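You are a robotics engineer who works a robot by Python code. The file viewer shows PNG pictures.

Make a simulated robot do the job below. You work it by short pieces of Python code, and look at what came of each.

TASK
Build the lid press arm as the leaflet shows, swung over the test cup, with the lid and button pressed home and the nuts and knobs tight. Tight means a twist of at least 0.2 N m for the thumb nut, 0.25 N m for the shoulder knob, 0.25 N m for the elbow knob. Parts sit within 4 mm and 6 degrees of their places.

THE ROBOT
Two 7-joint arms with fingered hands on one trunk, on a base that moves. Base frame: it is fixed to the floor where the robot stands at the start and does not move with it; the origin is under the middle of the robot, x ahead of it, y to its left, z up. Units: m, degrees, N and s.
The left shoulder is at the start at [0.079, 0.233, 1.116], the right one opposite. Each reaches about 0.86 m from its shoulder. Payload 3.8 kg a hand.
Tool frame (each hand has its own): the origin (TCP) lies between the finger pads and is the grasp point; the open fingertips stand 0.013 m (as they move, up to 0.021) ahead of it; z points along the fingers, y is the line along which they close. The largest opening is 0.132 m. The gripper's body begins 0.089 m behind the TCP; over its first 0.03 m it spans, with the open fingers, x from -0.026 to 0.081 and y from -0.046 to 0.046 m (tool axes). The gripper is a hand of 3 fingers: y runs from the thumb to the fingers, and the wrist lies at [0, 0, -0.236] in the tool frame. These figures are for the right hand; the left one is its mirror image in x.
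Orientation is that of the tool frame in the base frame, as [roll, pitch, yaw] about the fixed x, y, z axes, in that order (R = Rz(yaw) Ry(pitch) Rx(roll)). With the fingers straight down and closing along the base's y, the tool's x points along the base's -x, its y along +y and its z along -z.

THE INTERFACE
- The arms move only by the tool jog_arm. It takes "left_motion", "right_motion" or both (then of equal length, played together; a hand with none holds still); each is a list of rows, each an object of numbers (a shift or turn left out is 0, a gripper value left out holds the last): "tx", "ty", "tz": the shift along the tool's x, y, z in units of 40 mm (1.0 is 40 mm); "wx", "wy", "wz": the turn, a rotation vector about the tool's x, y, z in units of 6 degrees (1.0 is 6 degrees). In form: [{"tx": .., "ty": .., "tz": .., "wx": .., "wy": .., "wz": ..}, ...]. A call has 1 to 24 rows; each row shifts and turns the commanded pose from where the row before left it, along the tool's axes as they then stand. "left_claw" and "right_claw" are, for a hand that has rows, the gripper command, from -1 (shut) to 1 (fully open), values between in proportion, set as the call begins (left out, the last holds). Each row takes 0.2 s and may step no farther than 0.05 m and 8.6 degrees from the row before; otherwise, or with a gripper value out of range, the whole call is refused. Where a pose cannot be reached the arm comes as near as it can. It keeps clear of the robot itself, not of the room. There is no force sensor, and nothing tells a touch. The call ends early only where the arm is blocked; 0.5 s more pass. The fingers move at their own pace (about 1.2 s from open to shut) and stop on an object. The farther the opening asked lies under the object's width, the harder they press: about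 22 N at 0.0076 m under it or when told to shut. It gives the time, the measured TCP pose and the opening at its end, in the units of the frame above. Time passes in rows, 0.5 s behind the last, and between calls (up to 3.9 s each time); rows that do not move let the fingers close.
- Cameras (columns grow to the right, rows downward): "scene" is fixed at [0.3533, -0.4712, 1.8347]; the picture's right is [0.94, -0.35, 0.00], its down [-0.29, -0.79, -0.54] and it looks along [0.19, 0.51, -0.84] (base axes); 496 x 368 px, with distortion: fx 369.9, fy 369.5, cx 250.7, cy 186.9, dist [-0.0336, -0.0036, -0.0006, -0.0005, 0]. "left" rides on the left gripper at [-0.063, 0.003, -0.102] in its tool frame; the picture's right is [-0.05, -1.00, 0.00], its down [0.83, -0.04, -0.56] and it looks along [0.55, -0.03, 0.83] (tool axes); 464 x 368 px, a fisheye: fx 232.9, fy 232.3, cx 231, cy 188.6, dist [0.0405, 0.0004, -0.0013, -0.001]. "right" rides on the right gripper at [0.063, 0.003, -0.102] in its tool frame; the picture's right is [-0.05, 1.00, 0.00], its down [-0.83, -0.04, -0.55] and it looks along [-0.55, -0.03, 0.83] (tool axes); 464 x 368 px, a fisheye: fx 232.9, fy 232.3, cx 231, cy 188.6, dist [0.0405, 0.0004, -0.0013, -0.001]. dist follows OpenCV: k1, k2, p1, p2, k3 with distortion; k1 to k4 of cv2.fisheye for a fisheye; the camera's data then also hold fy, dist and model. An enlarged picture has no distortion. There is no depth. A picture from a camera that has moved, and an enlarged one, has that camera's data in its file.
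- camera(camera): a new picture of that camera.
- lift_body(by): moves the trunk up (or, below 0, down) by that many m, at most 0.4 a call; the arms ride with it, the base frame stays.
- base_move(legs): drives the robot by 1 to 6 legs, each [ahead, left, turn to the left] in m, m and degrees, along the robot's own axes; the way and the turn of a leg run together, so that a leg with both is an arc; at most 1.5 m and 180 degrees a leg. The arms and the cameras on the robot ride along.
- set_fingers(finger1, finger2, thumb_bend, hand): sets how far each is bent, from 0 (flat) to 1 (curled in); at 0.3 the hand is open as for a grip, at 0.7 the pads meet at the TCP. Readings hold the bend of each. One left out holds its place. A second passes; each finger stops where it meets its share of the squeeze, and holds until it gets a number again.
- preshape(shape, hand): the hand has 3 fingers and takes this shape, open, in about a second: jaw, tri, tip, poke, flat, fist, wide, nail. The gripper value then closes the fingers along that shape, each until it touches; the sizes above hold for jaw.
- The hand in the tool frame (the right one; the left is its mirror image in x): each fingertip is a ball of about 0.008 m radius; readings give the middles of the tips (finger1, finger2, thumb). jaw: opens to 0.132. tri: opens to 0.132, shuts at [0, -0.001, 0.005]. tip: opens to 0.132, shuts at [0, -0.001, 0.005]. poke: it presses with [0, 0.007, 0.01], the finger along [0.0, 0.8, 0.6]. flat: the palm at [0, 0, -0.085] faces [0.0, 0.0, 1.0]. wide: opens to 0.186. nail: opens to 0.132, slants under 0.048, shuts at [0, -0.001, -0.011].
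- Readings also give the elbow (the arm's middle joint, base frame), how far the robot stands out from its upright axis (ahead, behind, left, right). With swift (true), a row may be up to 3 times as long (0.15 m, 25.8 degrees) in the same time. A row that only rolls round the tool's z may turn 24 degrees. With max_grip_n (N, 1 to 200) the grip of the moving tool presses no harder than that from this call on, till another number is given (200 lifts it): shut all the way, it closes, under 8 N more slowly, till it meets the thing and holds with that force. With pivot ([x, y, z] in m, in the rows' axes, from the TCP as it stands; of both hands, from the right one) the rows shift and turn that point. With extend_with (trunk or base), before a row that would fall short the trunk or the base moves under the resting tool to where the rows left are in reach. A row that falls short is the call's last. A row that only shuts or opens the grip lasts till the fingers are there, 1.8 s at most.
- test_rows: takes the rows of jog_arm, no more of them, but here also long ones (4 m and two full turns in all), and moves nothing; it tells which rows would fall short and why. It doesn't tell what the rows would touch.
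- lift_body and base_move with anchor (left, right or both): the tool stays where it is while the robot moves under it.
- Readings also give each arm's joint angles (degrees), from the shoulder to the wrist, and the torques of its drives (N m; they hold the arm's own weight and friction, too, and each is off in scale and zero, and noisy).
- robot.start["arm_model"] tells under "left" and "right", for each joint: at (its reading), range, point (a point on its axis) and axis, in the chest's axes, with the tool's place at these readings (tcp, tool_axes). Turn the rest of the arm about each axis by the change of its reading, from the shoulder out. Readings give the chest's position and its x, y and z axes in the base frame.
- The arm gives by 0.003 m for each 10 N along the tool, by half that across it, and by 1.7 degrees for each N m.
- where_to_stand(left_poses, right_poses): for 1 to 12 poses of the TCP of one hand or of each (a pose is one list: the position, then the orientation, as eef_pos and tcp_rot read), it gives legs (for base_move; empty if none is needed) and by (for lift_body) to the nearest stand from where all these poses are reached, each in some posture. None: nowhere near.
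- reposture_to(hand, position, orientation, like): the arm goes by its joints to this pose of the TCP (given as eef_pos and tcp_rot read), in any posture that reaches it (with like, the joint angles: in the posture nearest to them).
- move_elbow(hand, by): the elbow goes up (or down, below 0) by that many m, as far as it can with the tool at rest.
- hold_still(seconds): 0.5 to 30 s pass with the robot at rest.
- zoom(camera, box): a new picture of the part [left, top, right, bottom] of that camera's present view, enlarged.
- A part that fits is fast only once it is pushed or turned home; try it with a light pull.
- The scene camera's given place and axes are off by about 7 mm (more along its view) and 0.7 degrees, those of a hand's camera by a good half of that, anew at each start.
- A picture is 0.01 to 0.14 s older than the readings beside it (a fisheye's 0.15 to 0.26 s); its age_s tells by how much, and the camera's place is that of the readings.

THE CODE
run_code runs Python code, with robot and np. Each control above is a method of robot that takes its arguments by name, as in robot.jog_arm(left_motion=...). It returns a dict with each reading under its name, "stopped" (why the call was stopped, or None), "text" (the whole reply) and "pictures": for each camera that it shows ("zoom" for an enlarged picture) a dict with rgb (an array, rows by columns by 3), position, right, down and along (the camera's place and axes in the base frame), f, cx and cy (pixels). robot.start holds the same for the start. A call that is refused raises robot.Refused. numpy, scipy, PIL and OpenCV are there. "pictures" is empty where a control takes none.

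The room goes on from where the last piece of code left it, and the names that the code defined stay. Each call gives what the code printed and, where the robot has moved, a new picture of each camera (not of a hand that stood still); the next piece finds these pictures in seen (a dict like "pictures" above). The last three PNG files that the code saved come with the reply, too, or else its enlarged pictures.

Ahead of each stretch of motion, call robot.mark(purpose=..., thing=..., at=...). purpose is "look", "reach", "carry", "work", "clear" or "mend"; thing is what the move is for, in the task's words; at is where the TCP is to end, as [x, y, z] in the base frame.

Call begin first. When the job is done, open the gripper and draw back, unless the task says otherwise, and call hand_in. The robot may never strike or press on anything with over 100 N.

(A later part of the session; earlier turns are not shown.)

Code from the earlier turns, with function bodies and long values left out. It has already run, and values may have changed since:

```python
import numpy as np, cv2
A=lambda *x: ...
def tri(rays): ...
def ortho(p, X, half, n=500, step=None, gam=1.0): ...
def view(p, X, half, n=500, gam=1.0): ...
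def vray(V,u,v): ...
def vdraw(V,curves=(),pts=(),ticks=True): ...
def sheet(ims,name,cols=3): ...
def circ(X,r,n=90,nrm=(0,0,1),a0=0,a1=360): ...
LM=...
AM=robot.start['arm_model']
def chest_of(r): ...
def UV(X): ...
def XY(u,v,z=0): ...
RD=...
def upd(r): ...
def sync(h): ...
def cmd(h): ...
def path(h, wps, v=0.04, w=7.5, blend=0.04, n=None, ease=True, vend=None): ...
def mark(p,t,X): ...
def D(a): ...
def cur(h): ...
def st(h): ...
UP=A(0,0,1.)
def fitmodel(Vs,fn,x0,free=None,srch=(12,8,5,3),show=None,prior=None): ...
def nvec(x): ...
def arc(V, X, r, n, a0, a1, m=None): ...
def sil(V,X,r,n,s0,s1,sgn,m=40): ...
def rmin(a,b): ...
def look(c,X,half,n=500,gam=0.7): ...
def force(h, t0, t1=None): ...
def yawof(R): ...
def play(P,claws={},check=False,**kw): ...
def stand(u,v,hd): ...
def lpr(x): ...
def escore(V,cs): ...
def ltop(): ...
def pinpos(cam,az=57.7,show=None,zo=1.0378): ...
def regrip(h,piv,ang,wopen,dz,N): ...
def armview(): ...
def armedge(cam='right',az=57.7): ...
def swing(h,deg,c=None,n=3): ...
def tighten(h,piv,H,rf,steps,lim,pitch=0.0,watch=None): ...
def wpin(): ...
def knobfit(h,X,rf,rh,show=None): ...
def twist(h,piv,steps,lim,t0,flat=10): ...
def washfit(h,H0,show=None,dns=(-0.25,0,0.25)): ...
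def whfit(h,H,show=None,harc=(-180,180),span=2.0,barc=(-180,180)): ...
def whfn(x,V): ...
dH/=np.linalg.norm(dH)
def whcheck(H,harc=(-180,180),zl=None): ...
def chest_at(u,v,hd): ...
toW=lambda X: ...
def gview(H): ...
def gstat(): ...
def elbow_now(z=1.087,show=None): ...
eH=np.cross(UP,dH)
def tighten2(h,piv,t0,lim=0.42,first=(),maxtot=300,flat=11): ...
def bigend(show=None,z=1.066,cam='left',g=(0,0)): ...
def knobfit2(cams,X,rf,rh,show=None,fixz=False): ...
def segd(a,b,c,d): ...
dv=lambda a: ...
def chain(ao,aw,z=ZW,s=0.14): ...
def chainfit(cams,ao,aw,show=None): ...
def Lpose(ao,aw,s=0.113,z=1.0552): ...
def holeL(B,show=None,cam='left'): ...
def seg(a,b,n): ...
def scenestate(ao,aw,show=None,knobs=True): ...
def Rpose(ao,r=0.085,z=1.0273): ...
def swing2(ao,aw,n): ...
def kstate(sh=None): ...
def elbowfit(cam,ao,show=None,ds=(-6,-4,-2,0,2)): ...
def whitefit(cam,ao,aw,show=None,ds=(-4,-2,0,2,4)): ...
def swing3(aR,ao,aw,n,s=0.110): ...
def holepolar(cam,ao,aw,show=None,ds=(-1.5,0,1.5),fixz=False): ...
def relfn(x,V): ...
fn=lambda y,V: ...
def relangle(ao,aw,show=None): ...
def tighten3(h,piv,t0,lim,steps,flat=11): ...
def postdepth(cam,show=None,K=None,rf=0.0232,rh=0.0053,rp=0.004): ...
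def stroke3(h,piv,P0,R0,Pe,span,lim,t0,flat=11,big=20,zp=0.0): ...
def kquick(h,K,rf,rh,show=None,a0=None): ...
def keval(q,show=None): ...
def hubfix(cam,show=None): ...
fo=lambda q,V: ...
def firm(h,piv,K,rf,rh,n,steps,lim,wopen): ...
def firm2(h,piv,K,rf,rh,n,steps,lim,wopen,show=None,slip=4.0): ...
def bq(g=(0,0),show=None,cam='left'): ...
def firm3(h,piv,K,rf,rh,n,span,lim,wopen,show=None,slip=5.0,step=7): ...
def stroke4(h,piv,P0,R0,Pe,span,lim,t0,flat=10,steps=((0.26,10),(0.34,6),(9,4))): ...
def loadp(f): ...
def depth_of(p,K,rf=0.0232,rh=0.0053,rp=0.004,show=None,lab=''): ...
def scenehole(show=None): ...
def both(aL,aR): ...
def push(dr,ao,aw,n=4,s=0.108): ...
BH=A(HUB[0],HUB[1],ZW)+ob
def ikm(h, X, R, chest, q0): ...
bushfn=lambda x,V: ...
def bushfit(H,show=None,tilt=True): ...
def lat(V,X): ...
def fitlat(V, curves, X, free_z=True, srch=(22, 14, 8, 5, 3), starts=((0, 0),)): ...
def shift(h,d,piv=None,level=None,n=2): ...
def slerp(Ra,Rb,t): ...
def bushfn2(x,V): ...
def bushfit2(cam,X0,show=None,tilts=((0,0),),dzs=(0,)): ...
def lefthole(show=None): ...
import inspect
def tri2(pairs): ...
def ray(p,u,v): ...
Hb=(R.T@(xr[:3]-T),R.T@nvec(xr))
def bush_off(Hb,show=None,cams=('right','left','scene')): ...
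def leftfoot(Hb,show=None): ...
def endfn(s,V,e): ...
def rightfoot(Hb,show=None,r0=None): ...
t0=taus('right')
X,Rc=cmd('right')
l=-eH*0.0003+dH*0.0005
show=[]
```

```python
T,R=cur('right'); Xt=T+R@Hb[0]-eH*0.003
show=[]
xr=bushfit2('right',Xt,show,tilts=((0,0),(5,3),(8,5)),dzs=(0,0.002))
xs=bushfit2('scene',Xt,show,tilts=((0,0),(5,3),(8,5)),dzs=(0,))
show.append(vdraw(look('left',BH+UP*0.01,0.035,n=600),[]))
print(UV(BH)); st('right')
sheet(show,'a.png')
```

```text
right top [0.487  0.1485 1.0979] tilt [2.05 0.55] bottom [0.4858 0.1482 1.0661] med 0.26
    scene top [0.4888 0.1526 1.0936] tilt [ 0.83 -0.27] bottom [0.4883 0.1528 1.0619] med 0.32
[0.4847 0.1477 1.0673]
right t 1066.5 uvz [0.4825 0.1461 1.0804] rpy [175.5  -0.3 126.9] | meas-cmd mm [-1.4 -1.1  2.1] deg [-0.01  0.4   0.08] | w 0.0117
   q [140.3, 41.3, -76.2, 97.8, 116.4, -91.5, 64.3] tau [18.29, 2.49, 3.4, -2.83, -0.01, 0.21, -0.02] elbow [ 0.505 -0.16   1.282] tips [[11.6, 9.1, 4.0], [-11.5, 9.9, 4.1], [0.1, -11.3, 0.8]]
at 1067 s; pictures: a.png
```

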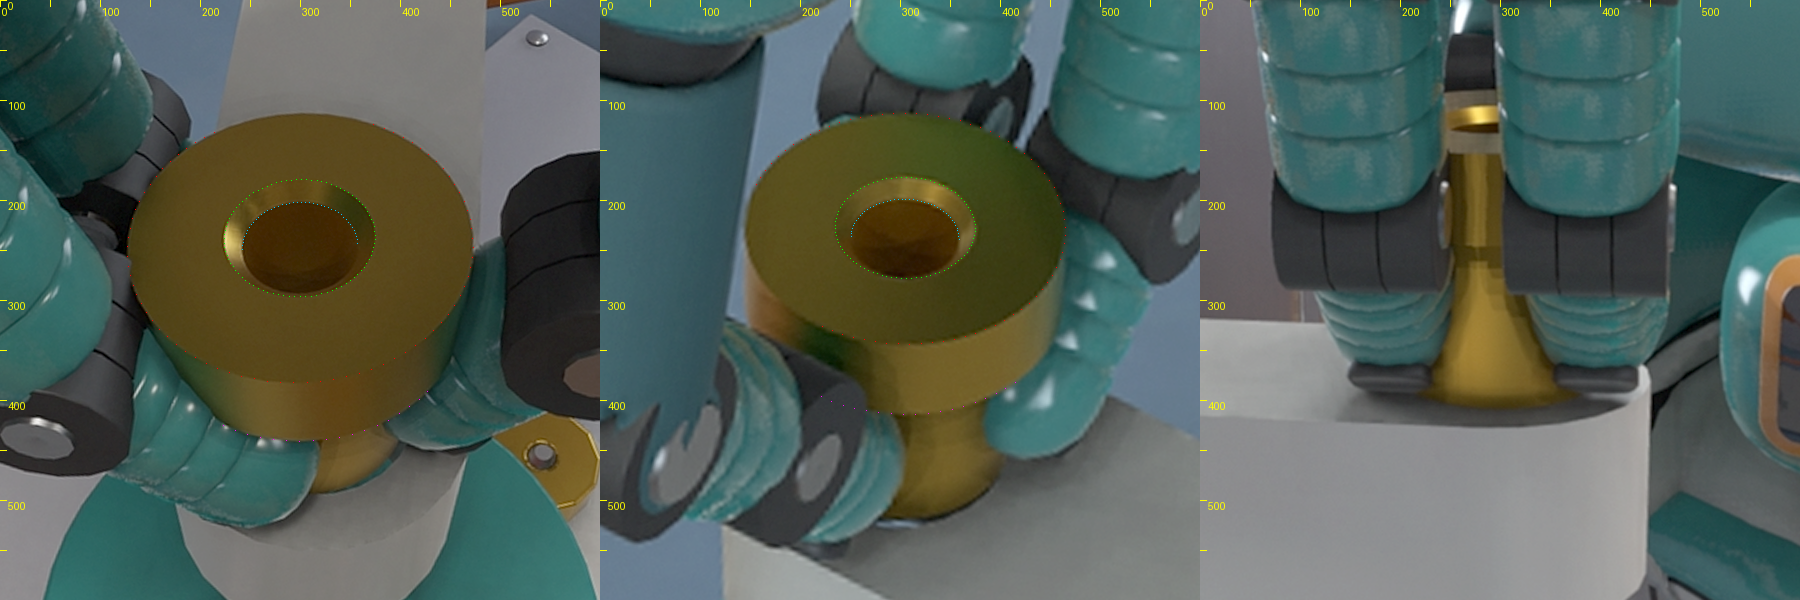

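```python
X,Rc=cmd('right')
mark('carry','brass bushing',cur('right')[0])
l=eH*0.0009
play({'right':[(X+l*0.6,Rc),(X+l,Rc),(X+l,Rc)]})
st('right'); print(force('right',t0))
T,R=cur('right'); Hb=(R.T@(xr[:3]-T),R.T@nvec(xr))
show=[]; rightfoot(Hb,show,0.018); show.append(vdraw(look('left',BH+UP*0.003,0.02,n=700),[])); sheet(show,'a.png')
```

```text
right t 1067.9 uvz [0.4817 0.1472 1.0803] rpy [175.3  -0.2 126.9] | meas-cmd mm [-1.5  0.6  2. ] deg [0.01 0.18 0.1 ] | w 0.0076
   q [140.4, 41.3, -76.2, 98.2, 116.3, -91.4, 64.6] tau [17.36, 2.67, 3.01, -2.71, 0.01, 0.3, 0.0] elbow [ 0.502 -0.163  1.285] tips [[12.6, 5.9, 3.0], [-12.5, 11.2, 4.7], [0.3, -9.4, 3.2]]
(array([ 0.3, -1.2,  5.1]), 0.04)
    right: hole shift [ 2.03  2.29 18.  ] med 0.79 0.78 tilt [8.26 2.87] foot-hole across 0.25 along -0.95 gap -0.3
at 1069 s; pictures: scene, right, a.png
```

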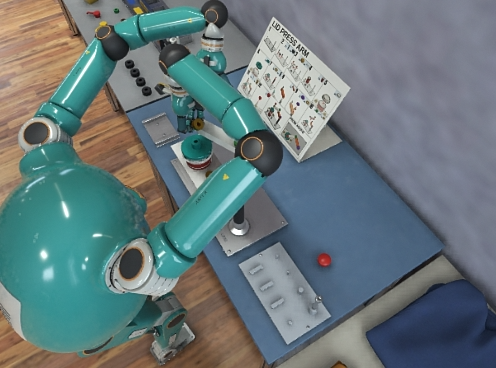

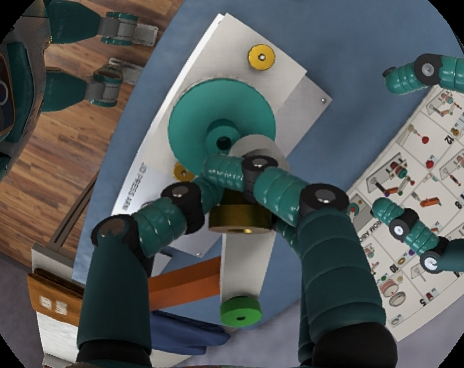

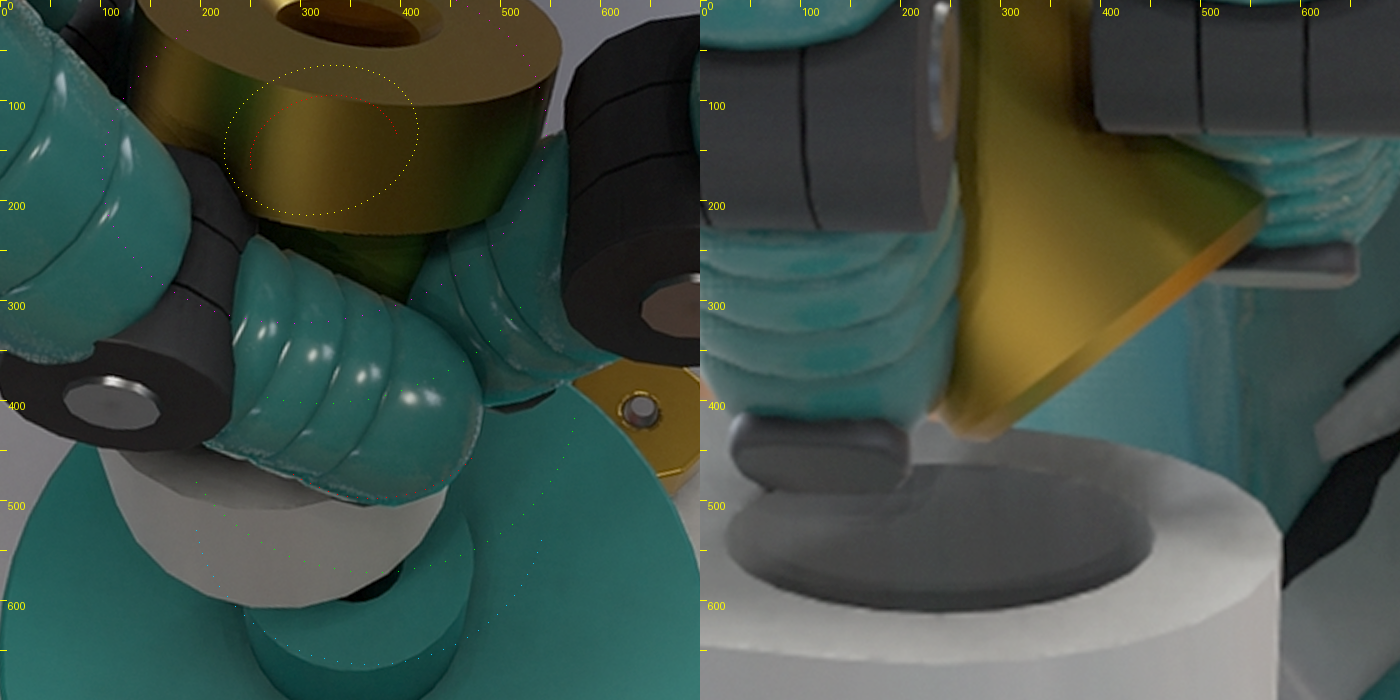

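```python
r=robot.camera(camera='right'); print(r['text'][:600])
T,R=cur('right')
V=look('right',T+R@A(0,0,-0.008),0.04,n=600)
Vs_=look('scene',T+R@A(0,0,-0.008),0.04,n=600)
Vl=look('left',T+R@A(0,0,0.0),0.04,n=600)
sheet([vdraw(V,[]),vdraw(Vs_,[]),vdraw(Vl,[])],'a.png')
st('right')
```

```text
taken
right t 1067.9 uvz [0.4807 0.1468 1.0812] rpy [175.4  -0.  126.7] | meas-cmd mm [-2.5  0.2  2.9] deg [-0.14  0.11 -0.09] | w 0.0076
   q [140.4, 41.3, -76.2, 98.2, 116.3, -91.4, 64.6] tau [17.36, 2.67, 3.01, -2.71, 0.01, 0.3, 0.0] elbow [ 0.502 -0.163  1.285] tips [[12.6, 5.9, 3.0], [-12.5, 11.2, 4.7], [0.3, -9.4, 3.2]]
at 1069 s; pictures: a.png
```

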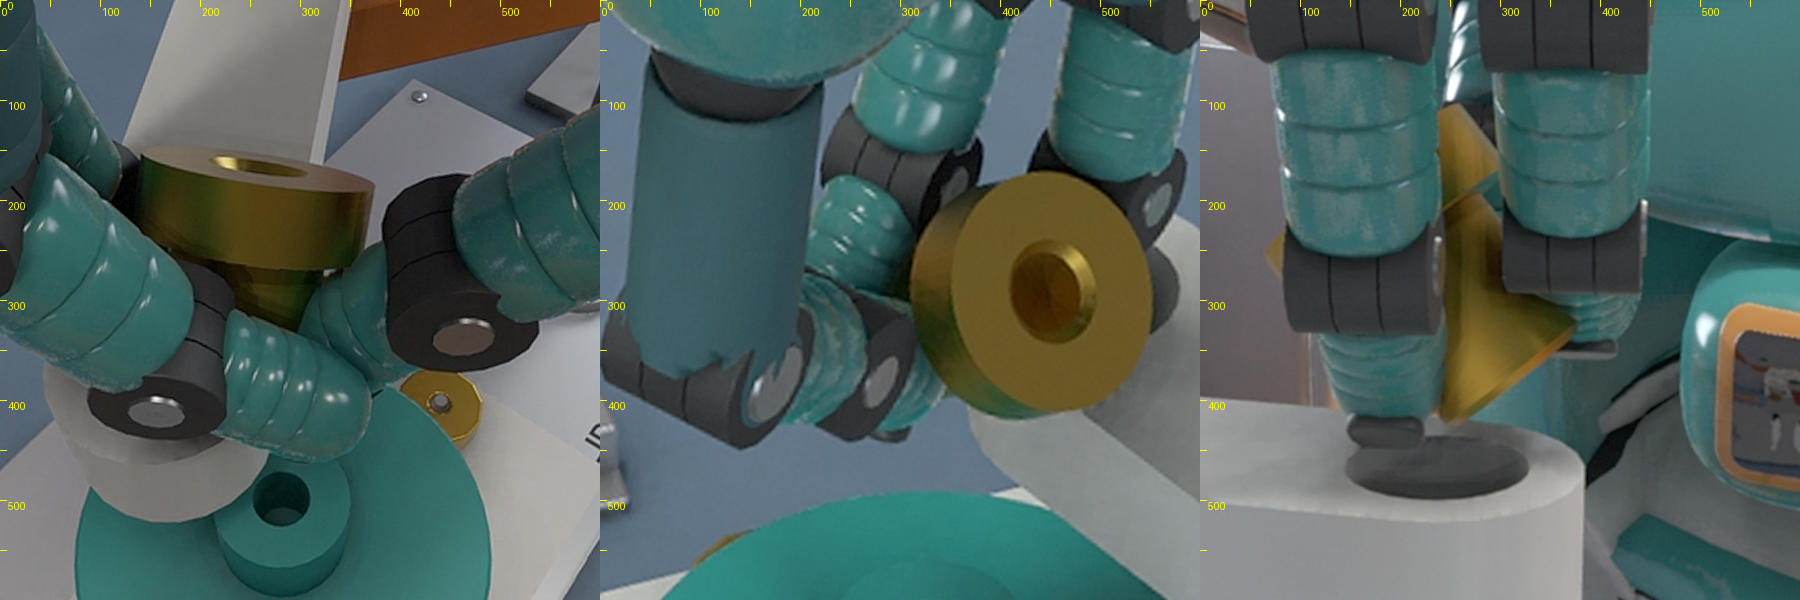

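```python
r=robot.hold_still(seconds=0.5); upd(r); st('right')
print({k:v for k,v in r.items() if 'bend' in k or 'finger' in k})
T,R=cur('right')
V=look('right',T+R@A(0,0,-0.008),0.04,n=600)
Vs_=look('scene',T+R@A(0,0,-0.008),0.04,n=600)
Vl=look('left',T+R@A(0,0,0.0),0.04,n=600)
sheet([vdraw(V,[]),vdraw(Vs_,[]),vdraw(Vl,[])],'a.png')
```

```text
right t 1069.7 uvz [0.4818 0.1469 1.0799] rpy [175.5  -0.3 126.8] | meas-cmd mm [-1.4  0.3  1.6] deg [-0.    0.33 -0.02] | w 0.0032
   q [140.3, 41.3, -76.2, 98.3, 116.3, -91.3, 64.6] tau [18.57, 3.42, 3.81, -3.8, -0.1, 0.03, -0.07] elbow [ 0.502 -0.163  1.285] tips [[12.1, -3.0, 1.1], [-11.8, 15.4, 7.2], [-0.1, -4.6, 1.2]]
{'left_bend': [0.46, 0.46, 0.47], 'left_fingertips': [[-0.0119, 0.0483, 0.0061], [0.0121, 0.0479, 0.0056], [0.0001, -0.0493, 0.0033]], 'right_bend': [0.75, 0.65, 0.71], 'right_fingertips': [[0.0121, -0.003, 0.0011], [-0.0118, 0.0154, 0.0072], [-0.0001, -0.0046, 0.0012]]}
at 1070 s; pictures: scene, a.png
```

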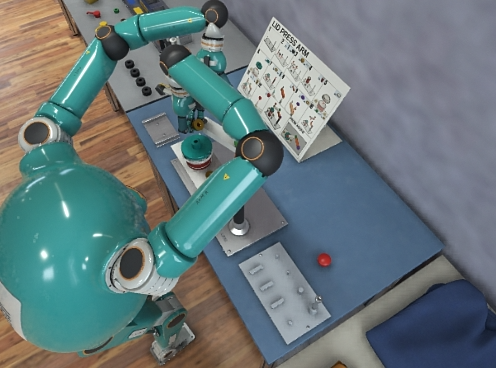

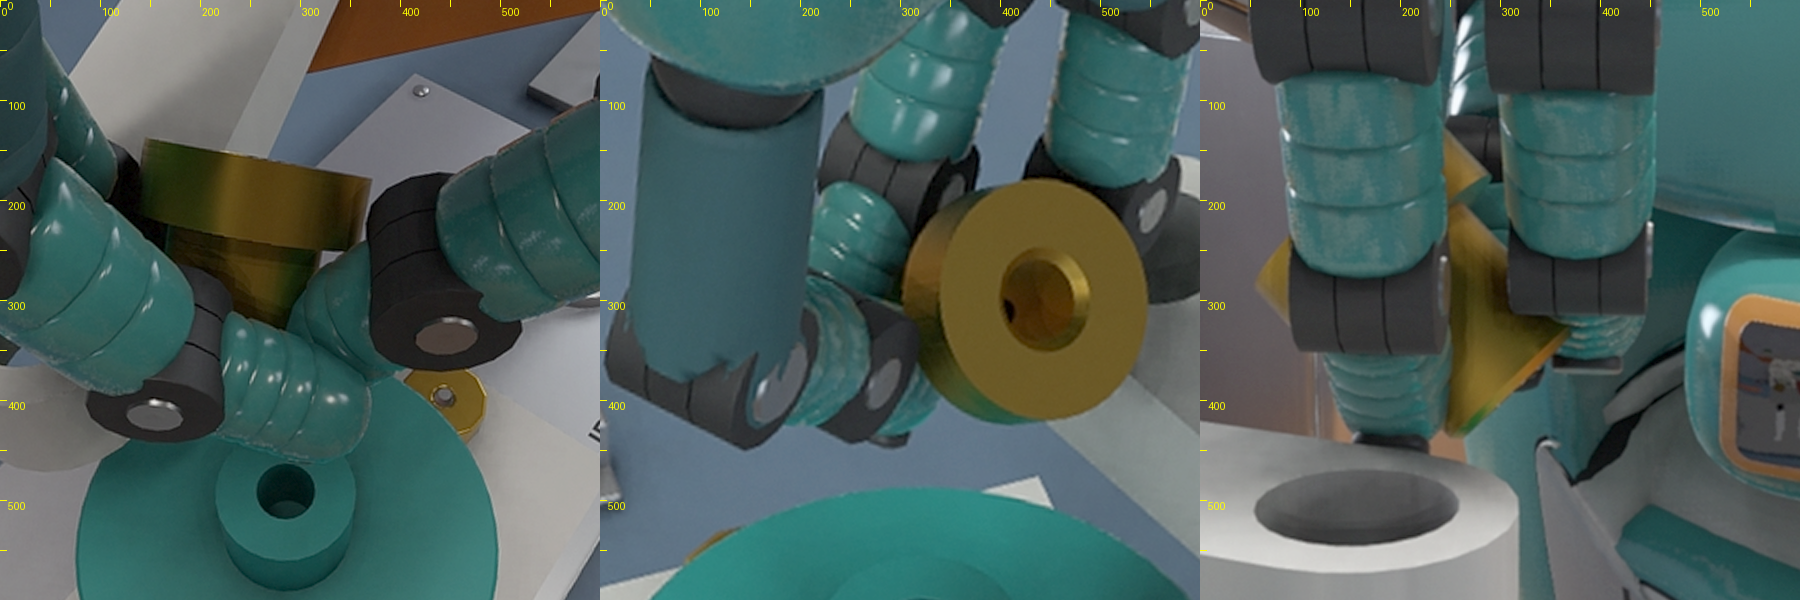

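```python
X0,res=tri([vray(V,258,158),vray(Vs_,446,299)]); print(UV(X0),res,(R.T@(X0-T)*1000).round(1))
def bfn3(x,V):
    n=x[3:6]/np.linalg.norm(x[3:6]); X=x[:3]; c=V['src']['cam']
    if c=='scene': return [arc(V,X,0.016,n,-180,180),arc(V,X,0.007,n,-180,180)]
    return [arc(V,X,0.016,n,-80,80),arc(V,X-n*0.0102,0.016,n,-60,80),sil(V,X,0.016,n,0,0.0102,1),sil(V,X,0.016,n,0,0.0102,-1)]
n0=R@A(-0.72,0.1,-0.68)
x,m=fitmodel([V,Vs_],bfn3,[*X0,*n0],srch=(20,12,8,5,3))
n=x[3:6]/np.linalg.norm(x[3:6]); top_t=R.T@(x[:3]-T); n_t=R.T@n
print('top',(top_t*1000).round(1),'n',n_t.round(3),'foot',((top_t-n_t*0.0318)*1000).round(1),'med',m,'n world',UV(n))
for nm,p in zip(['f1','f2','th'],[A(0.0121,-0.003,0.0011),A(-0.0118,0.0154,0.0072),A(-0.0001,-0.0046,0.0012)]):
    d=p-top_t; ax=-d@n_t; rad=d+n_t*ax
    print(nm,'axial from top %.1f radial %.1f'%(ax*1000,np.linalg.norm(rad)*1000),(rad*1000).round(1))
sheet([vdraw(V,bfn3(x,V)+[circ(x[:3]-n*0.0318,0.011,n)] if False else bfn3(x,V)+[arc(V,x[:3]-n*0.0318,0.011,n,-180,180)]),vdraw(Vs_,bfn3(x,Vs_)),vdraw(Vl,[arc(Vl,x[:3],0.016,n,-180,180),arc(Vl,x[:3]-n*0.0318,0.011,n,-180,180)])],'a.png')
```

```text
[0.4978 0.1345 1.0945] [0.1, 0.1] [-19.4   6.6 -14.1]
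top [-19.3   6.2 -14.3] n [-0.713 -0.109 -0.693] foot [3.4 9.7 7.7] med 0.36920635827916515 n world [ 0.2976 -0.6717  0.6784]
f1 axial from top 32.0 radial 16.7 [  8.5 -12.7  -6.8]
f2 axial from top 21.2 radial 12.4 [-7.7  6.9  6.8]
th axial from top 23.2 radial 13.6 [  2.6 -13.3  -0.6]
at 1070 s; pictures: a.png
```

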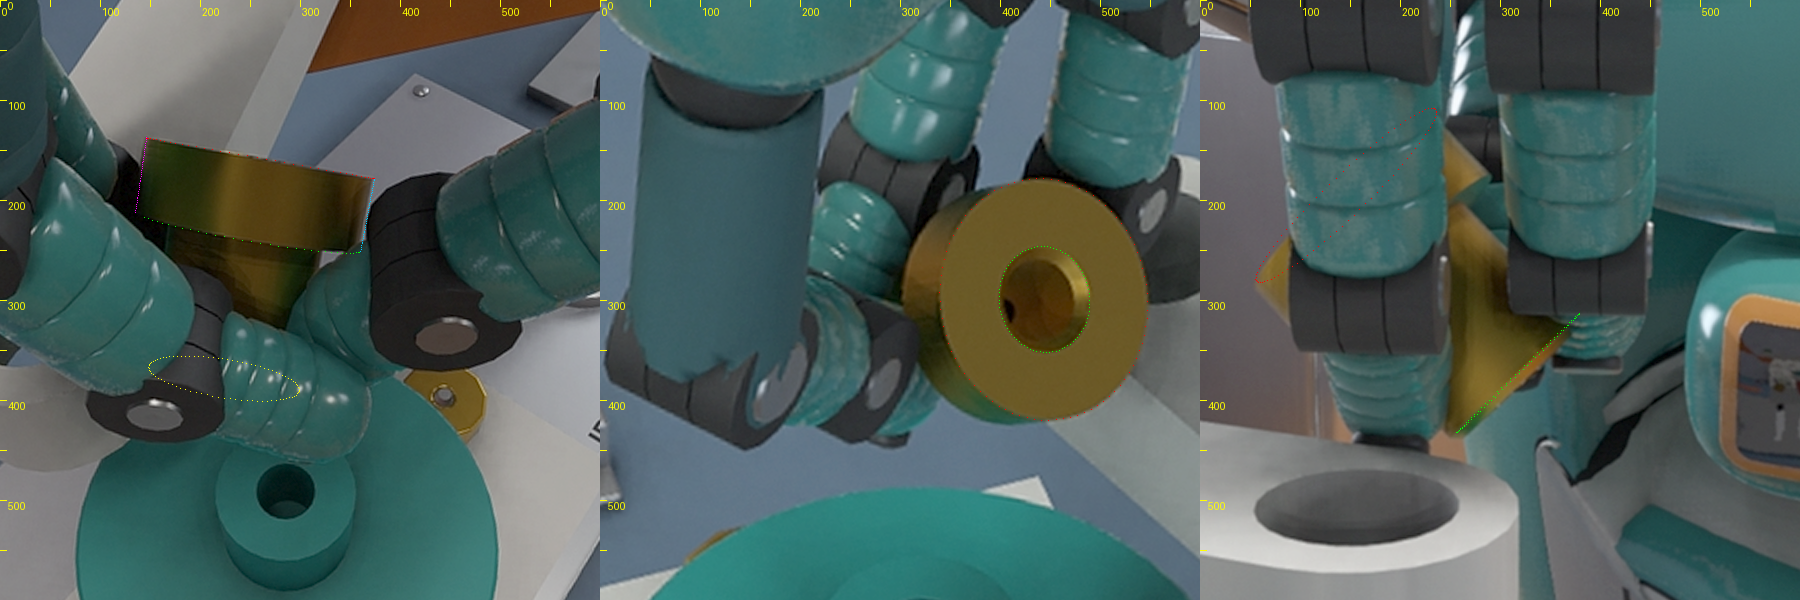

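```python
Hb=(top_t,n_t)
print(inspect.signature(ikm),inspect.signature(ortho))
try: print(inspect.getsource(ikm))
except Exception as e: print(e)
p=dict(seen['scene']); p['cam']='scene'
Vt=view(p,XY(0.5,-0.31,0.8474),0.19,n=900)
pts=[XY(u,v,0.8474) for u in np.arange(0.38,0.63,0.02) for v in np.arange(-0.48,-0.15,0.02)]
sheet([vdraw(Vt,[A(pts)])],'a.png')
print({k:(UV(v) if hasattr(v,'shape') else v) for k,v in LM.items()})
print(RD['right_joint angles'])
```

```text
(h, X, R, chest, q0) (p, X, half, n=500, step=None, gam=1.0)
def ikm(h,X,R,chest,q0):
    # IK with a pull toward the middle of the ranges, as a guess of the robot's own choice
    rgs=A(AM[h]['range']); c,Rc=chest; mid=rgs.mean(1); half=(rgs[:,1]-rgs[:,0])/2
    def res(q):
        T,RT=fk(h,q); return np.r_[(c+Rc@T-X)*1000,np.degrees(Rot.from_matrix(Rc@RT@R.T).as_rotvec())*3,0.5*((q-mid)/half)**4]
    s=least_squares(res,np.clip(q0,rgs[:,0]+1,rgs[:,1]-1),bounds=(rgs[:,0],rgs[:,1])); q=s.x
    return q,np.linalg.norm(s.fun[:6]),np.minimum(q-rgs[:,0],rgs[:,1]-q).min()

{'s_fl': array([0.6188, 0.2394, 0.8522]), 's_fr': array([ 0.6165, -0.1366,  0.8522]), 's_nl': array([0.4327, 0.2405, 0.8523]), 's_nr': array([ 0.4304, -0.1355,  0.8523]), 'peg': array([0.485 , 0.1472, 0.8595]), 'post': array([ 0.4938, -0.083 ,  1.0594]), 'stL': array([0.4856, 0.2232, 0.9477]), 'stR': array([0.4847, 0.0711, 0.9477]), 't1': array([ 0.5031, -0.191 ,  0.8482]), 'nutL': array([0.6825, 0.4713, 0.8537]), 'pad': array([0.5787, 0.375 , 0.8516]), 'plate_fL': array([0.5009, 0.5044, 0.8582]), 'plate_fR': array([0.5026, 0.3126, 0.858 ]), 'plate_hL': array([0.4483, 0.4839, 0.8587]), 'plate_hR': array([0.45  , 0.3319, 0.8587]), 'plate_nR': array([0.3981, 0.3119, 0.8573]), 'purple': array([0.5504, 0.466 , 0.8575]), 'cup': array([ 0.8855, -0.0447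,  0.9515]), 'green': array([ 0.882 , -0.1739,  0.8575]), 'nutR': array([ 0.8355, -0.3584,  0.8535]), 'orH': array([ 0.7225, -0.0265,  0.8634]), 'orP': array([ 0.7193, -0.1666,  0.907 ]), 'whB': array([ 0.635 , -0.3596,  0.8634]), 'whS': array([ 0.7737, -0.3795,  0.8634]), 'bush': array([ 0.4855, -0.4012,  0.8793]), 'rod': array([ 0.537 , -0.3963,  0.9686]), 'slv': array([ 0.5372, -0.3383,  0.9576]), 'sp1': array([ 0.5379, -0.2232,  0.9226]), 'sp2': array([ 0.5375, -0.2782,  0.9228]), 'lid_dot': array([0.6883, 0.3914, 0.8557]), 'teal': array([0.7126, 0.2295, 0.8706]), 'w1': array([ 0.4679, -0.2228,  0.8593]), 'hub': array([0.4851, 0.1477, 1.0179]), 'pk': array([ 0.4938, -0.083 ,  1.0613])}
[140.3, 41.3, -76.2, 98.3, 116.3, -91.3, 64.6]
at 1070 s; pictures: a.png
```

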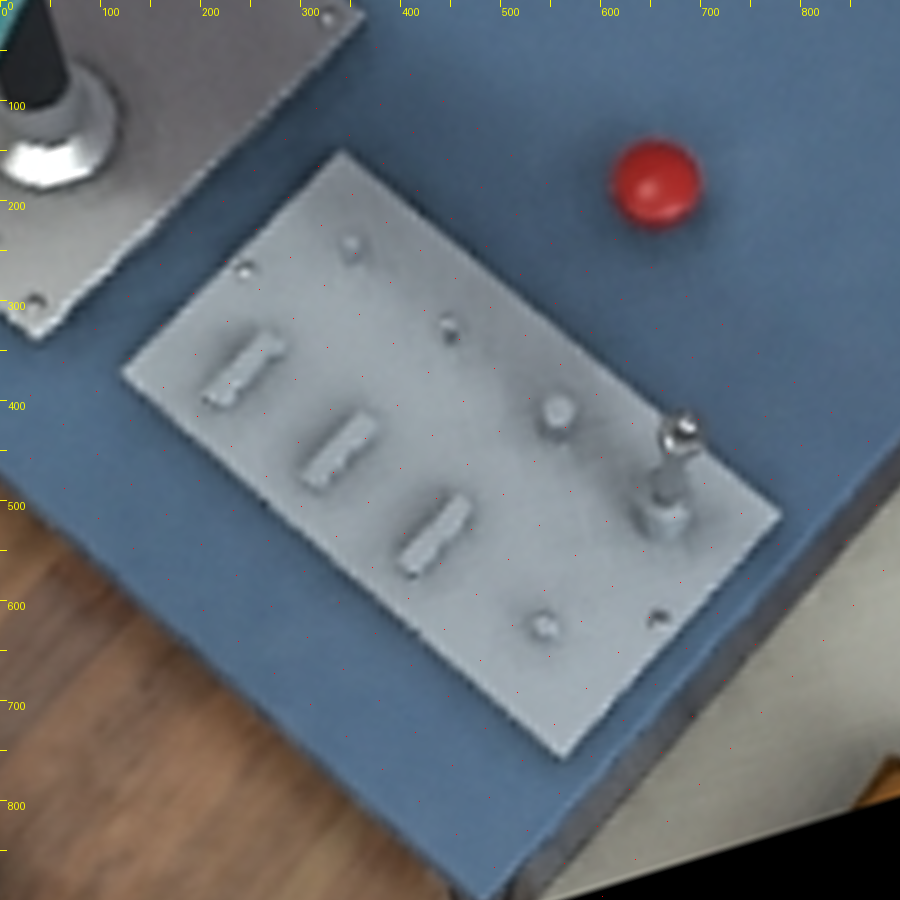

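```python
PEG=XY(0.5385,-0.2232,0.8474)
for px,z in [((352,243),0.86),((449,325),0.86),((560,410),0.865),((545,627),0.857),((341,151),0.8474),((121,372),0.8474),((563,759),0.8474),((781,515),0.8474)]:
    o,d=vray(Vt,*px); print(px,UV(o+d*(z-o[2])/d[2]))
ch=chest_of(RD); q0=A(RD['right_joint angles'])
print(UV(ch[0]), AM['right']['range'])
def Rup(yaw,Hb):
    R0=D(yaw); return rmin(R0@Hb[1],UP)@R0
foot=Hb[0]-Hb[1]*0.0318
for yaw in (110,127,140,155,170,185,200,215,230):
    Rn=Rup(yaw,Hb); out=[]
    for z in (0.86,0.95):
        X=A(*PEG[:2],z)-Rn@foot; q,e,m=ikm('right',X,Rn,ch,q0); out.append((q.round(0).tolist(),round(e,1),round(m,0)))
    print(yaw,out)
```

```text
(352, 243) [ 0.539  -0.2196  0.86  ]
(449, 325) [ 0.5384 -0.2757  0.86  ]
(560, 410) [ 0.5392 -0.3369  0.865 ]
(545, 627) [ 0.4663 -0.392   0.857 ]
(341, 151) [ 0.5719 -0.1825  0.8474]
(121, 372) [ 0.4331 -0.182   0.8474]
(563, 759) [ 0.4315 -0.4322  0.8474]
(781, 515) [ 0.5704 -0.433   0.8474]
[0.1317 0.0273 1.1014] [[-66.0, 170.0], [-23.0, 147.0], [-147.0, 147.0], [2.0, 144.0], [-164.0, 164.0], [-115.0, 115.0], [-172.0, 172.0]]
110 [([130.0, 62.0, -122.0, 131.0, 87.0, -98.0, 82.0], np.float64(0.0), np.float64(13.0)), ([144.0, 68.0, -121.0, 133.0, 97.0, -103.0, 74.0], np.float64(0.0), np.float64(11.0))]
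127 [([130.0, 64.0, -124.0, 141.0, 74.0, -98.0, 77.0], np.float64(0.0), np.float64(3.0)), ([145.0, 72.0, -120.0, 143.0, 86.0, -103.0, 67.0], np.float64(0.0), np.float64(1.0))]
140 [([147.0, 50.0, -147.0, 144.0, 69.0, -78.0, 79.0], np.float64(10.1), np.float64(0.0)), ([167.0, 60.0, -147.0, 144.0, 85.0, -80.0, 59.0], np.float64(17.4), np.float64(0.0))]
155 [([145.0, 53.0, -147.0, 144.0, 62.0, -79.0, 68.0], np.float64(35.3), np.float64(0.0)), ([168.0, 68.0, -147.0, 144.0, 80.0, -79.0, 42.0], np.float64(41.5), np.float64(0.0))]
170 [([146.0, 66.0, -147.0, 144.0, 54.0, -76.0, 47.0], np.float64(58.1), np.float64(0.0)), ([170.0, 88.0, -146.0, 144.0, 75.0, -80.0, 15.0], np.float64(59.8), np.float64(0.0))]
185 [([151.0, 123.0, -147.0, 144.0, 48.0, -56.0, -24.0], np.float64(64.4), np.float64(0.0)), ([170.0, 124.0, -137.0, 144.0, 73.0, -80.0, -30.0], np.float64(63.6), np.float64(0.0))]
200 [([151.0, 147.0, -147.0, 144.0, 53.0, -47.0, -63.0], np.float64(43.1), np.float64(0.0)), ([170.0, 147.0, -132.0, 144.0, 76.0, -76.0, -66.0], np.float64(48.8), np.float64(0.0))]
215 [([146.0, 147.0, -145.0, 144.0, 58.0, -38.0, -79.0], np.float64(18.4), np.float64(0.0)), ([154.0, 147.0, -123.0, 144.0, 84.0, -60.0, -85.0], np.float64(27.5), np.float64(0.0))]
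230 [([47.0, 130.0, -68.0, 143.0, -56.0, -11.0, 48.0], np.float64(0.0), np.float64(1.0)), ([143.0, 147.0, -119.0, 144.0, 93.0, -50.0, -103.0], np.float64(2.2), np.float64(0.0))]
at 1070 s; pictures: none, as the robot has not moved
```

```python
def Rtilt(yaw,f,Hb=Hb):
    R0=D(yaw); return slerp(R0,rmin(R0@Hb[1],UP)@R0,f)
Xc,Rc=cmd('right')
W=[(XY(0.481,0.137,1.113),Rc),(XY(0.505,-0.09,1.12),Rtilt(140,0.2)),(XY(0.585,-0.215,1.06),Rtilt(155,0.33)),(XY(0.605,-0.225,0.905),Rtilt(165,0.45))]
q=q0
for X,Rn in W:
    q,e,m=ikm('right',X,Rn,ch,q); print(q.round(0),round(e,1),round(m), 'wrist',UV(X+Rn@A(0,0,-0.236)),'cam corner',UV(X+Rn@A(0.081,0,-0.089)))
for back in (0.10,0.13,0.16):
    ch2=(ch[0]-XY(back,0,0),ch[1])
    for yaw in (165,180,195):
        Rn=Rup(yaw,Hb); X=A(*PEG[:2],0.86)-Rn@foot; qq,e,m=ikm('right',X,Rn,ch2,q); print(back,yaw,qq.round(0),round(e,1),round(m),UV(X+Rn@A(0,0,-0.236)))
P=path('right',W,v=0.036,w=5); print(len(P))
```

```text
[143.  43. -75.  96. 119. -94.  63.] 0.0 21 wrist [0.4654 0.1249 1.3482] cam corner [0.4266 0.1973 1.2018]
[ 148.   77.  -82.  118.  123. -104.   36.] 0.0 11 wrist [ 0.48   -0.0616  1.3529] cam corner [ 0.4342 -0.028   1.195 ]
[ 134.   97.  -83.  122.  103. -101.   -0.] 0.0 14 wrist [ 0.5334 -0.1806  1.2877] cam corner [ 0.4945 -0.1694  1.1248]
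[100.  98. -76. 133.  77. -81.  -1.] 0.0 11 wrist [ 0.5284 -0.1914  1.1257] cam corner [ 0.5026 -0.1934  0.9598]
0.1 165 [100.  89. -94. 141.  36. -89.  22.] 0.0 3 [ 0.377  -0.1622  1.0323]
0.1 180 [ 34.  85. -20. 142.  31. -84. -12.] 0.0 2 [ 0.3667 -0.206   1.0323]
0.1 195 [ 13.  91.  -2. 139.  35. -62. -24.] 0.0 5 [ 0.3681 -0.2511  1.0323]
0.13 165 [ 98.  88. -90. 135.  37. -86.  18.] 0.0 9 [ 0.377  -0.1622  1.0323]
0.13 180 [ 42.  86. -28. 136.  33. -80. -12.] 0.0 8 [ 0.3667 -0.206   1.0323]
0.13 195 [ 21.  86.  -7. 134.  37. -63. -31.] 0.0 10 [ 0.3681 -0.2511  1.0323]
0.16 165 [ 97.  87. -88. 129.  38. -83.  14.] 0.0 15 [ 0.377  -0.1622  1.0323]
0.16 180 [ 53.  88. -39. 130.  34. -76. -11.] 0.0 14 [ 0.3667 -0.206   1.0323]
0.16 195 [ 29.  85. -13. 128.  39. -62. -34.] 0.0 16 [ 0.3681 -0.2511  1.0323]
18
at 1070 s; pictures: none, as the robot has not moved
```

```python
XL,RL=cmd('left'); print(UV(XL),yawof(RL) if 'yawof' in globals() else '')
WL=[(XY(0.60,0.245,1.15),D(222))]
qL=A(RD['left_joint angles']); ok=True
PL=path('left',WL,n=len(P))
for X,Rn in PL[::3]+[PL[-1]]:
    qL,e,m=ikm('left',X,Rn,ch,qL); ok&=(e<0.5 and m>4); print(qL.round(0),round(e,1),round(m))
if ok:
    mark('mend','brass bushing',W[-1][0])
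    play({'right':P,'left':PL})
    st('right')
    T,R=cur('right')
    V=look('right',T+R@A(-0.005,0.005,-0.003),0.04,n=600)
    Vs_=look('scene',T+R@A(-0.005,0.005,-0.003),0.04,n=600)
    sheet([vdraw(V,[]),vdraw(Vs_,[])],'a.png')
```

```text
[0.5702 0.2246 1.075 ] -138.00036512281457
[ 138.   52. -100.   68.  -37.  100.  -16.] 0.0 15
[140.  52. -99.  68. -40. 100. -15.] 0.0 15
[142.  52. -99.  69. -43. 100. -15.] 0.0 15
[144.  52. -98.  69. -47. 100. -14.] 0.0 15
[146.  52. -98.  69. -50. 101. -13.] 0.0 14
[148.  52. -97.  69. -54. 101. -13.] 0.0 14
[148.  51. -97.  69. -55. 101. -12.] 0.0 14
right t 1073.8 uvz [ 0.6025 -0.2264  0.9051] rpy [-176.9   20.3  165.6] | meas-cmd mm [-2.5 -1.4  0.1] deg [0.19 0.14 0.02] | w 0.0001
   q [107.7, 99.2, -84.7, 133.3, 77.1, -79.0, -1.2] tau [11.28, 2.29, 3.44, -1.34, -0.58, 0.11, -0.03] elbow [ 0.394 -0.456  1.186] tips [[11.6, -2.6, 0.0], [-11.3, 17.2, 8.4], [-0.3, -3.7, 0.4]]
at 1074 s; pictures: scene, right, left, a.png
```

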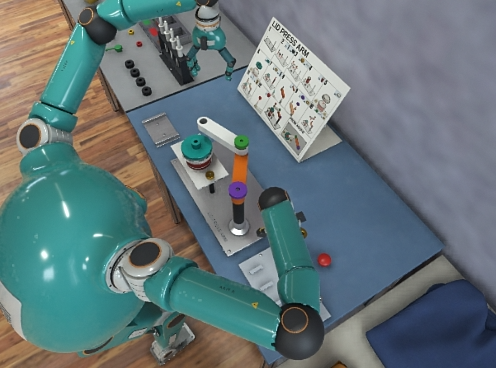

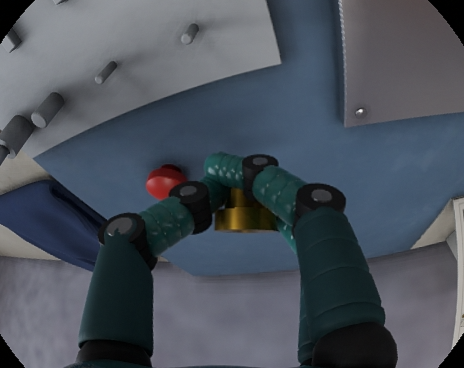

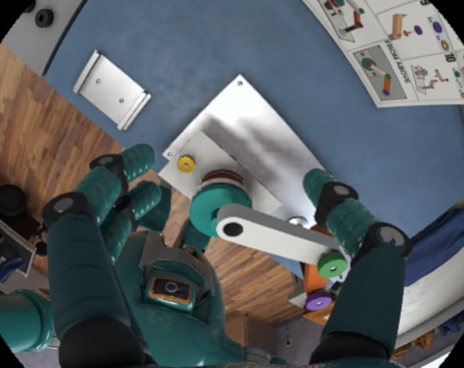

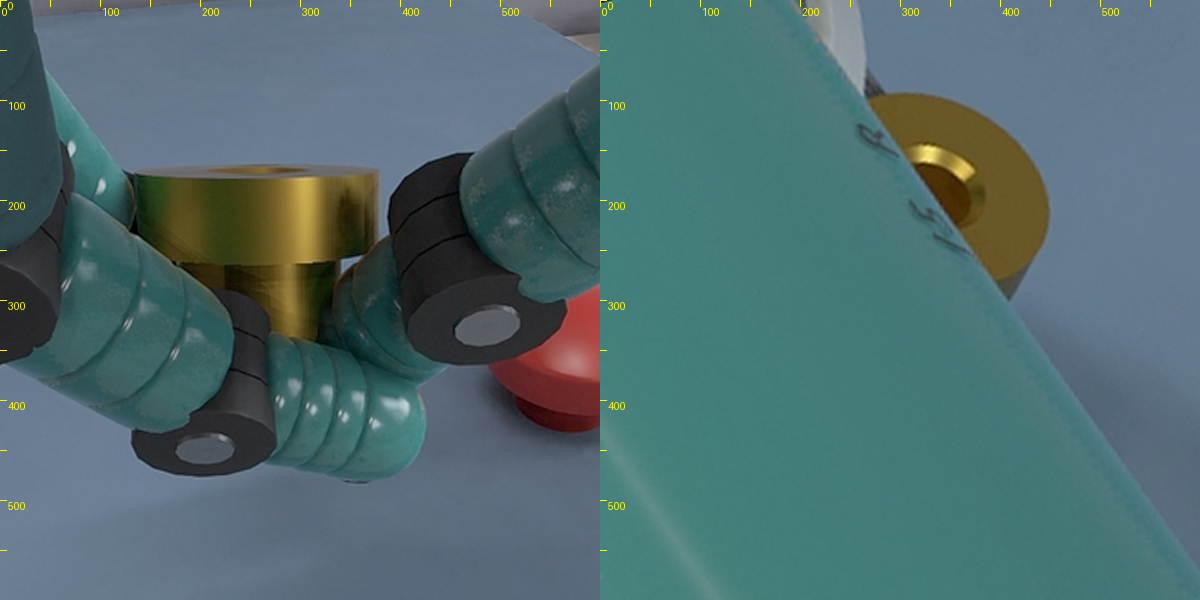

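```python
def bfn3(x,V):
    n=x[3:6]/np.linalg.norm(x[3:6]); X=x[:3]; c=V['src']['cam']
    if c=='scene': return [arc(V,X,0.016,n,30,180),arc(V,X,0.007,n,30,180)]
    return [arc(V,X,0.016,n,-85,85),arc(V,X,0.016,n,110,250),arc(V,X-n*0.0102,0.016,n,-35,80),sil(V,X,0.016,n,0,0.0102,1),sil(V,X,0.016,n,0,0.005,-1),sil(V,X,0.011,n,0.0105,0.013,-1)]
T,R=cur('right')
V=look('right',T+R@A(-0.012,0.008,-0.008),0.025,n=700)
rs=[fitmodel([V],bfn3,[*(T+R@(Hb[0]+A(0,dy,0))),*(R@Hb[1])],srch=(30,20,12,8,5,3)) for dy in (-0.002,0,0.002)]
x,m=max(rs,key=lambda r:escore(V,bfn3(r[0],V)))
n=x[3:6]/np.linalg.norm(x[3:6]); top_t=R.T@(x[:3]-T); n_t=R.T@n
print('top',(top_t*1000).round(1),'n',n_t.round(3),'foot',((top_t-n_t*0.0318)*1000).round(1),'med',m)
Vp=look('right',PEG+UP*0.01,0.025,n=700)
sheet([vdraw(V,bfn3(x,V)+[arc(V,x[:3]-n*0.0318,0.011,n,-180,180)]),vdraw(Vp,[arc(Vp,PEG+UP*h,0.004,UP,-180,180) for h in (0,0.01,0.02)])],'a.png')
```

```text
top [-14.9   8.9 -17. ] n [-0.738 -0.057 -0.672] foot [ 8.6 10.7  4.3] med 0.6915636497936846
at 1074 s; pictures: a.png
```

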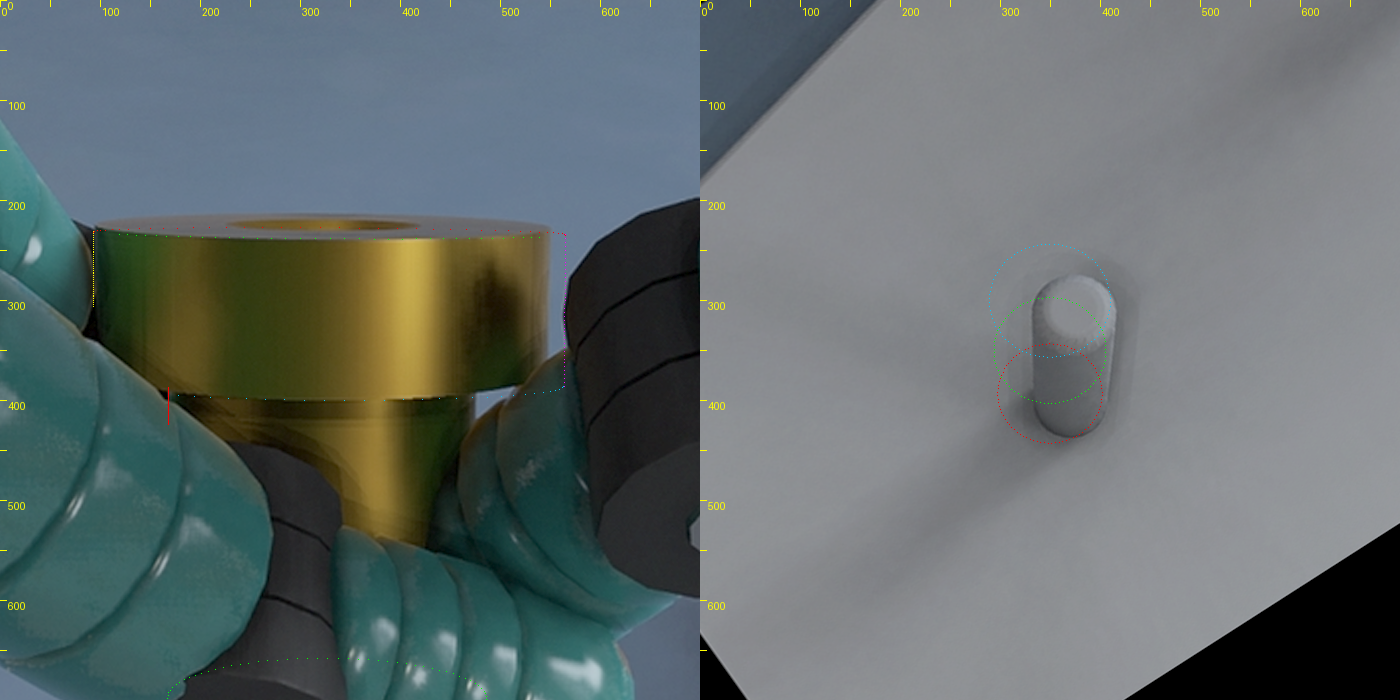

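```python
def bfn3(x,V):
    n=x[3:6]/np.linalg.norm(x[3:6]); X=x[:3]
    return [arc(V,X,0.016,n,-80,80),arc(V,X,0.016,n,110,250),arc(V,X-n*0.0102,0.016,n,-35,60),sil(V,X,0.016,n,0.0005,0.0075,1),sil(V,X,0.016,n,0.0005,0.0055,-1),sil(V,X,0.011,n,0.0105,0.0125,1)]
o,d=vray(V,322,226)
dist=0.016/np.tan(np.arctan((549-96)/2/V['fv'])); X0=o+d*np.hypot(dist,0.016)
n0=R@A(-0.70,-0.04,-0.715)
x,m=fitmodel([V],bfn3,[*X0,*n0],srch=(8,5,3))
n=x[3:6]/np.linalg.norm(x[3:6]); top_t=R.T@(x[:3]-T); n_t=R.T@n
print('top',(top_t*1000).round(1),'n',n_t.round(3),'foot',((top_t-n_t*0.0318)*1000).round(1),'med',m)
def pegfn(x,V): 
    X=A(x[0],x[1],0.8474); return [arc(V,X,x[3],UP,-80,80),sil(V,X+UP*x[2],x[3],UP,0.001,x[2],1),sil(V,X+UP*x[2],x[3],UP,0.001,x[2],-1),arc(V,X+UP*x[2],x[3],UP,100,260)]
o,d=vray(Vp,371,402); P0=o+d*(0.8474-o[2])/d[2]
xp,mp=fitmodel([Vp],pegfn,[P0[0],P0[1],0.02,0.003],srch=(10,6,4,3)); print(UV(A(xp[0],xp[1],0)),xp[2:],mp)
sheet([vdraw(V,bfn3(x,V)+[arc(V,x[:3]-n*0.0318,0.011,n,-180,180)]),vdraw(Vp,pegfn(xp,Vp))],'a.png')
```

```text
top [-18.    9.5 -14.4] n [-0.692 -0.059 -0.719] foot [ 4.  11.4  8.5] med 0.5367761436868924
[ 0.5368 -0.2236  0.    ] [0.0194 0.0028] 0.24077323728751576
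at 1074 s; pictures: a.png
```

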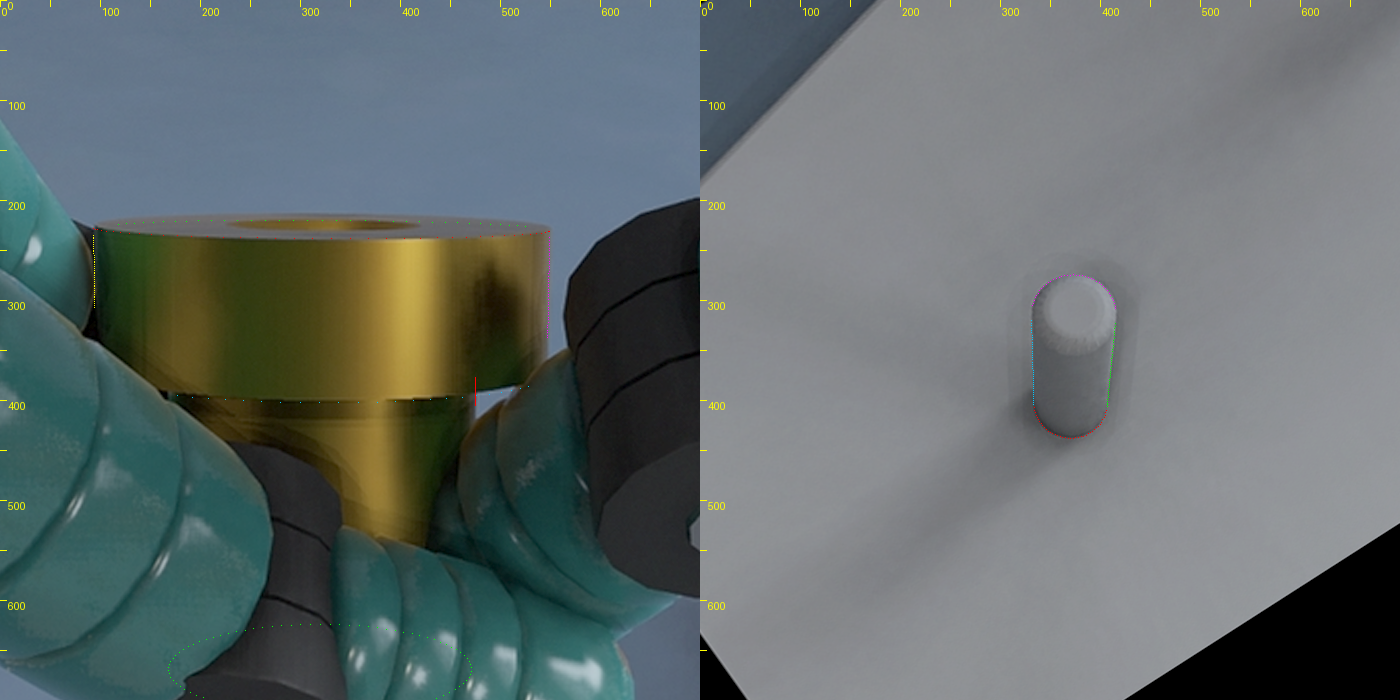

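```python
Hb=(top_t,n_t); foot=Hb[0]-Hb[1]*0.0318
PEG=A(xp[0],xp[1],0.8474)
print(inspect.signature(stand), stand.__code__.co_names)
mark('mend','brass bushing',cur('right')[0])
r=robot.base_move(legs=[[-0.16,0,0]],anchor='right'); print(r['stopped'], r['text'][:300])
upd(r); sync('right'); sync('left'); st('right'); st('left')
print(UV(chest_of(RD)[0]))
```

```text
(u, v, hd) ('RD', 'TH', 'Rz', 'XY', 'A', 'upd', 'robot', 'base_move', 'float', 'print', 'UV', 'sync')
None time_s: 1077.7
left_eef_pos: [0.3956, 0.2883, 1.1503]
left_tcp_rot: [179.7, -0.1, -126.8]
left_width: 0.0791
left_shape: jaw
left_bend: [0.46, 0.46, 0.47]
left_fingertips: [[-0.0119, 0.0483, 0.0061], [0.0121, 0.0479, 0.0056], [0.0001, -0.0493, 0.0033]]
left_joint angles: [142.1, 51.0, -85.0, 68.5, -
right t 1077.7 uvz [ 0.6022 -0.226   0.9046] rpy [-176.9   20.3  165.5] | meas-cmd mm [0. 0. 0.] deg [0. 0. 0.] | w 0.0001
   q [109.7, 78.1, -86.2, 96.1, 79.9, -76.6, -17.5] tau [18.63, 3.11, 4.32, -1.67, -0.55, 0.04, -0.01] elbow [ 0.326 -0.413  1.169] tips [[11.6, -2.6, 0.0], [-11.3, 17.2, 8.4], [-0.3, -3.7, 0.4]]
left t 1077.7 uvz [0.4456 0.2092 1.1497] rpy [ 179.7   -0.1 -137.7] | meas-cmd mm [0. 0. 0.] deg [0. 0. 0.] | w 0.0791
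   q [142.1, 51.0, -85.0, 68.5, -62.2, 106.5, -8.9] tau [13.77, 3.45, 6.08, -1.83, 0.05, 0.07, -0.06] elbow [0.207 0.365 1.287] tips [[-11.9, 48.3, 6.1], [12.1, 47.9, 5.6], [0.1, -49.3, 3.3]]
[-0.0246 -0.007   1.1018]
at 1078 s; pictures: scene, left
```

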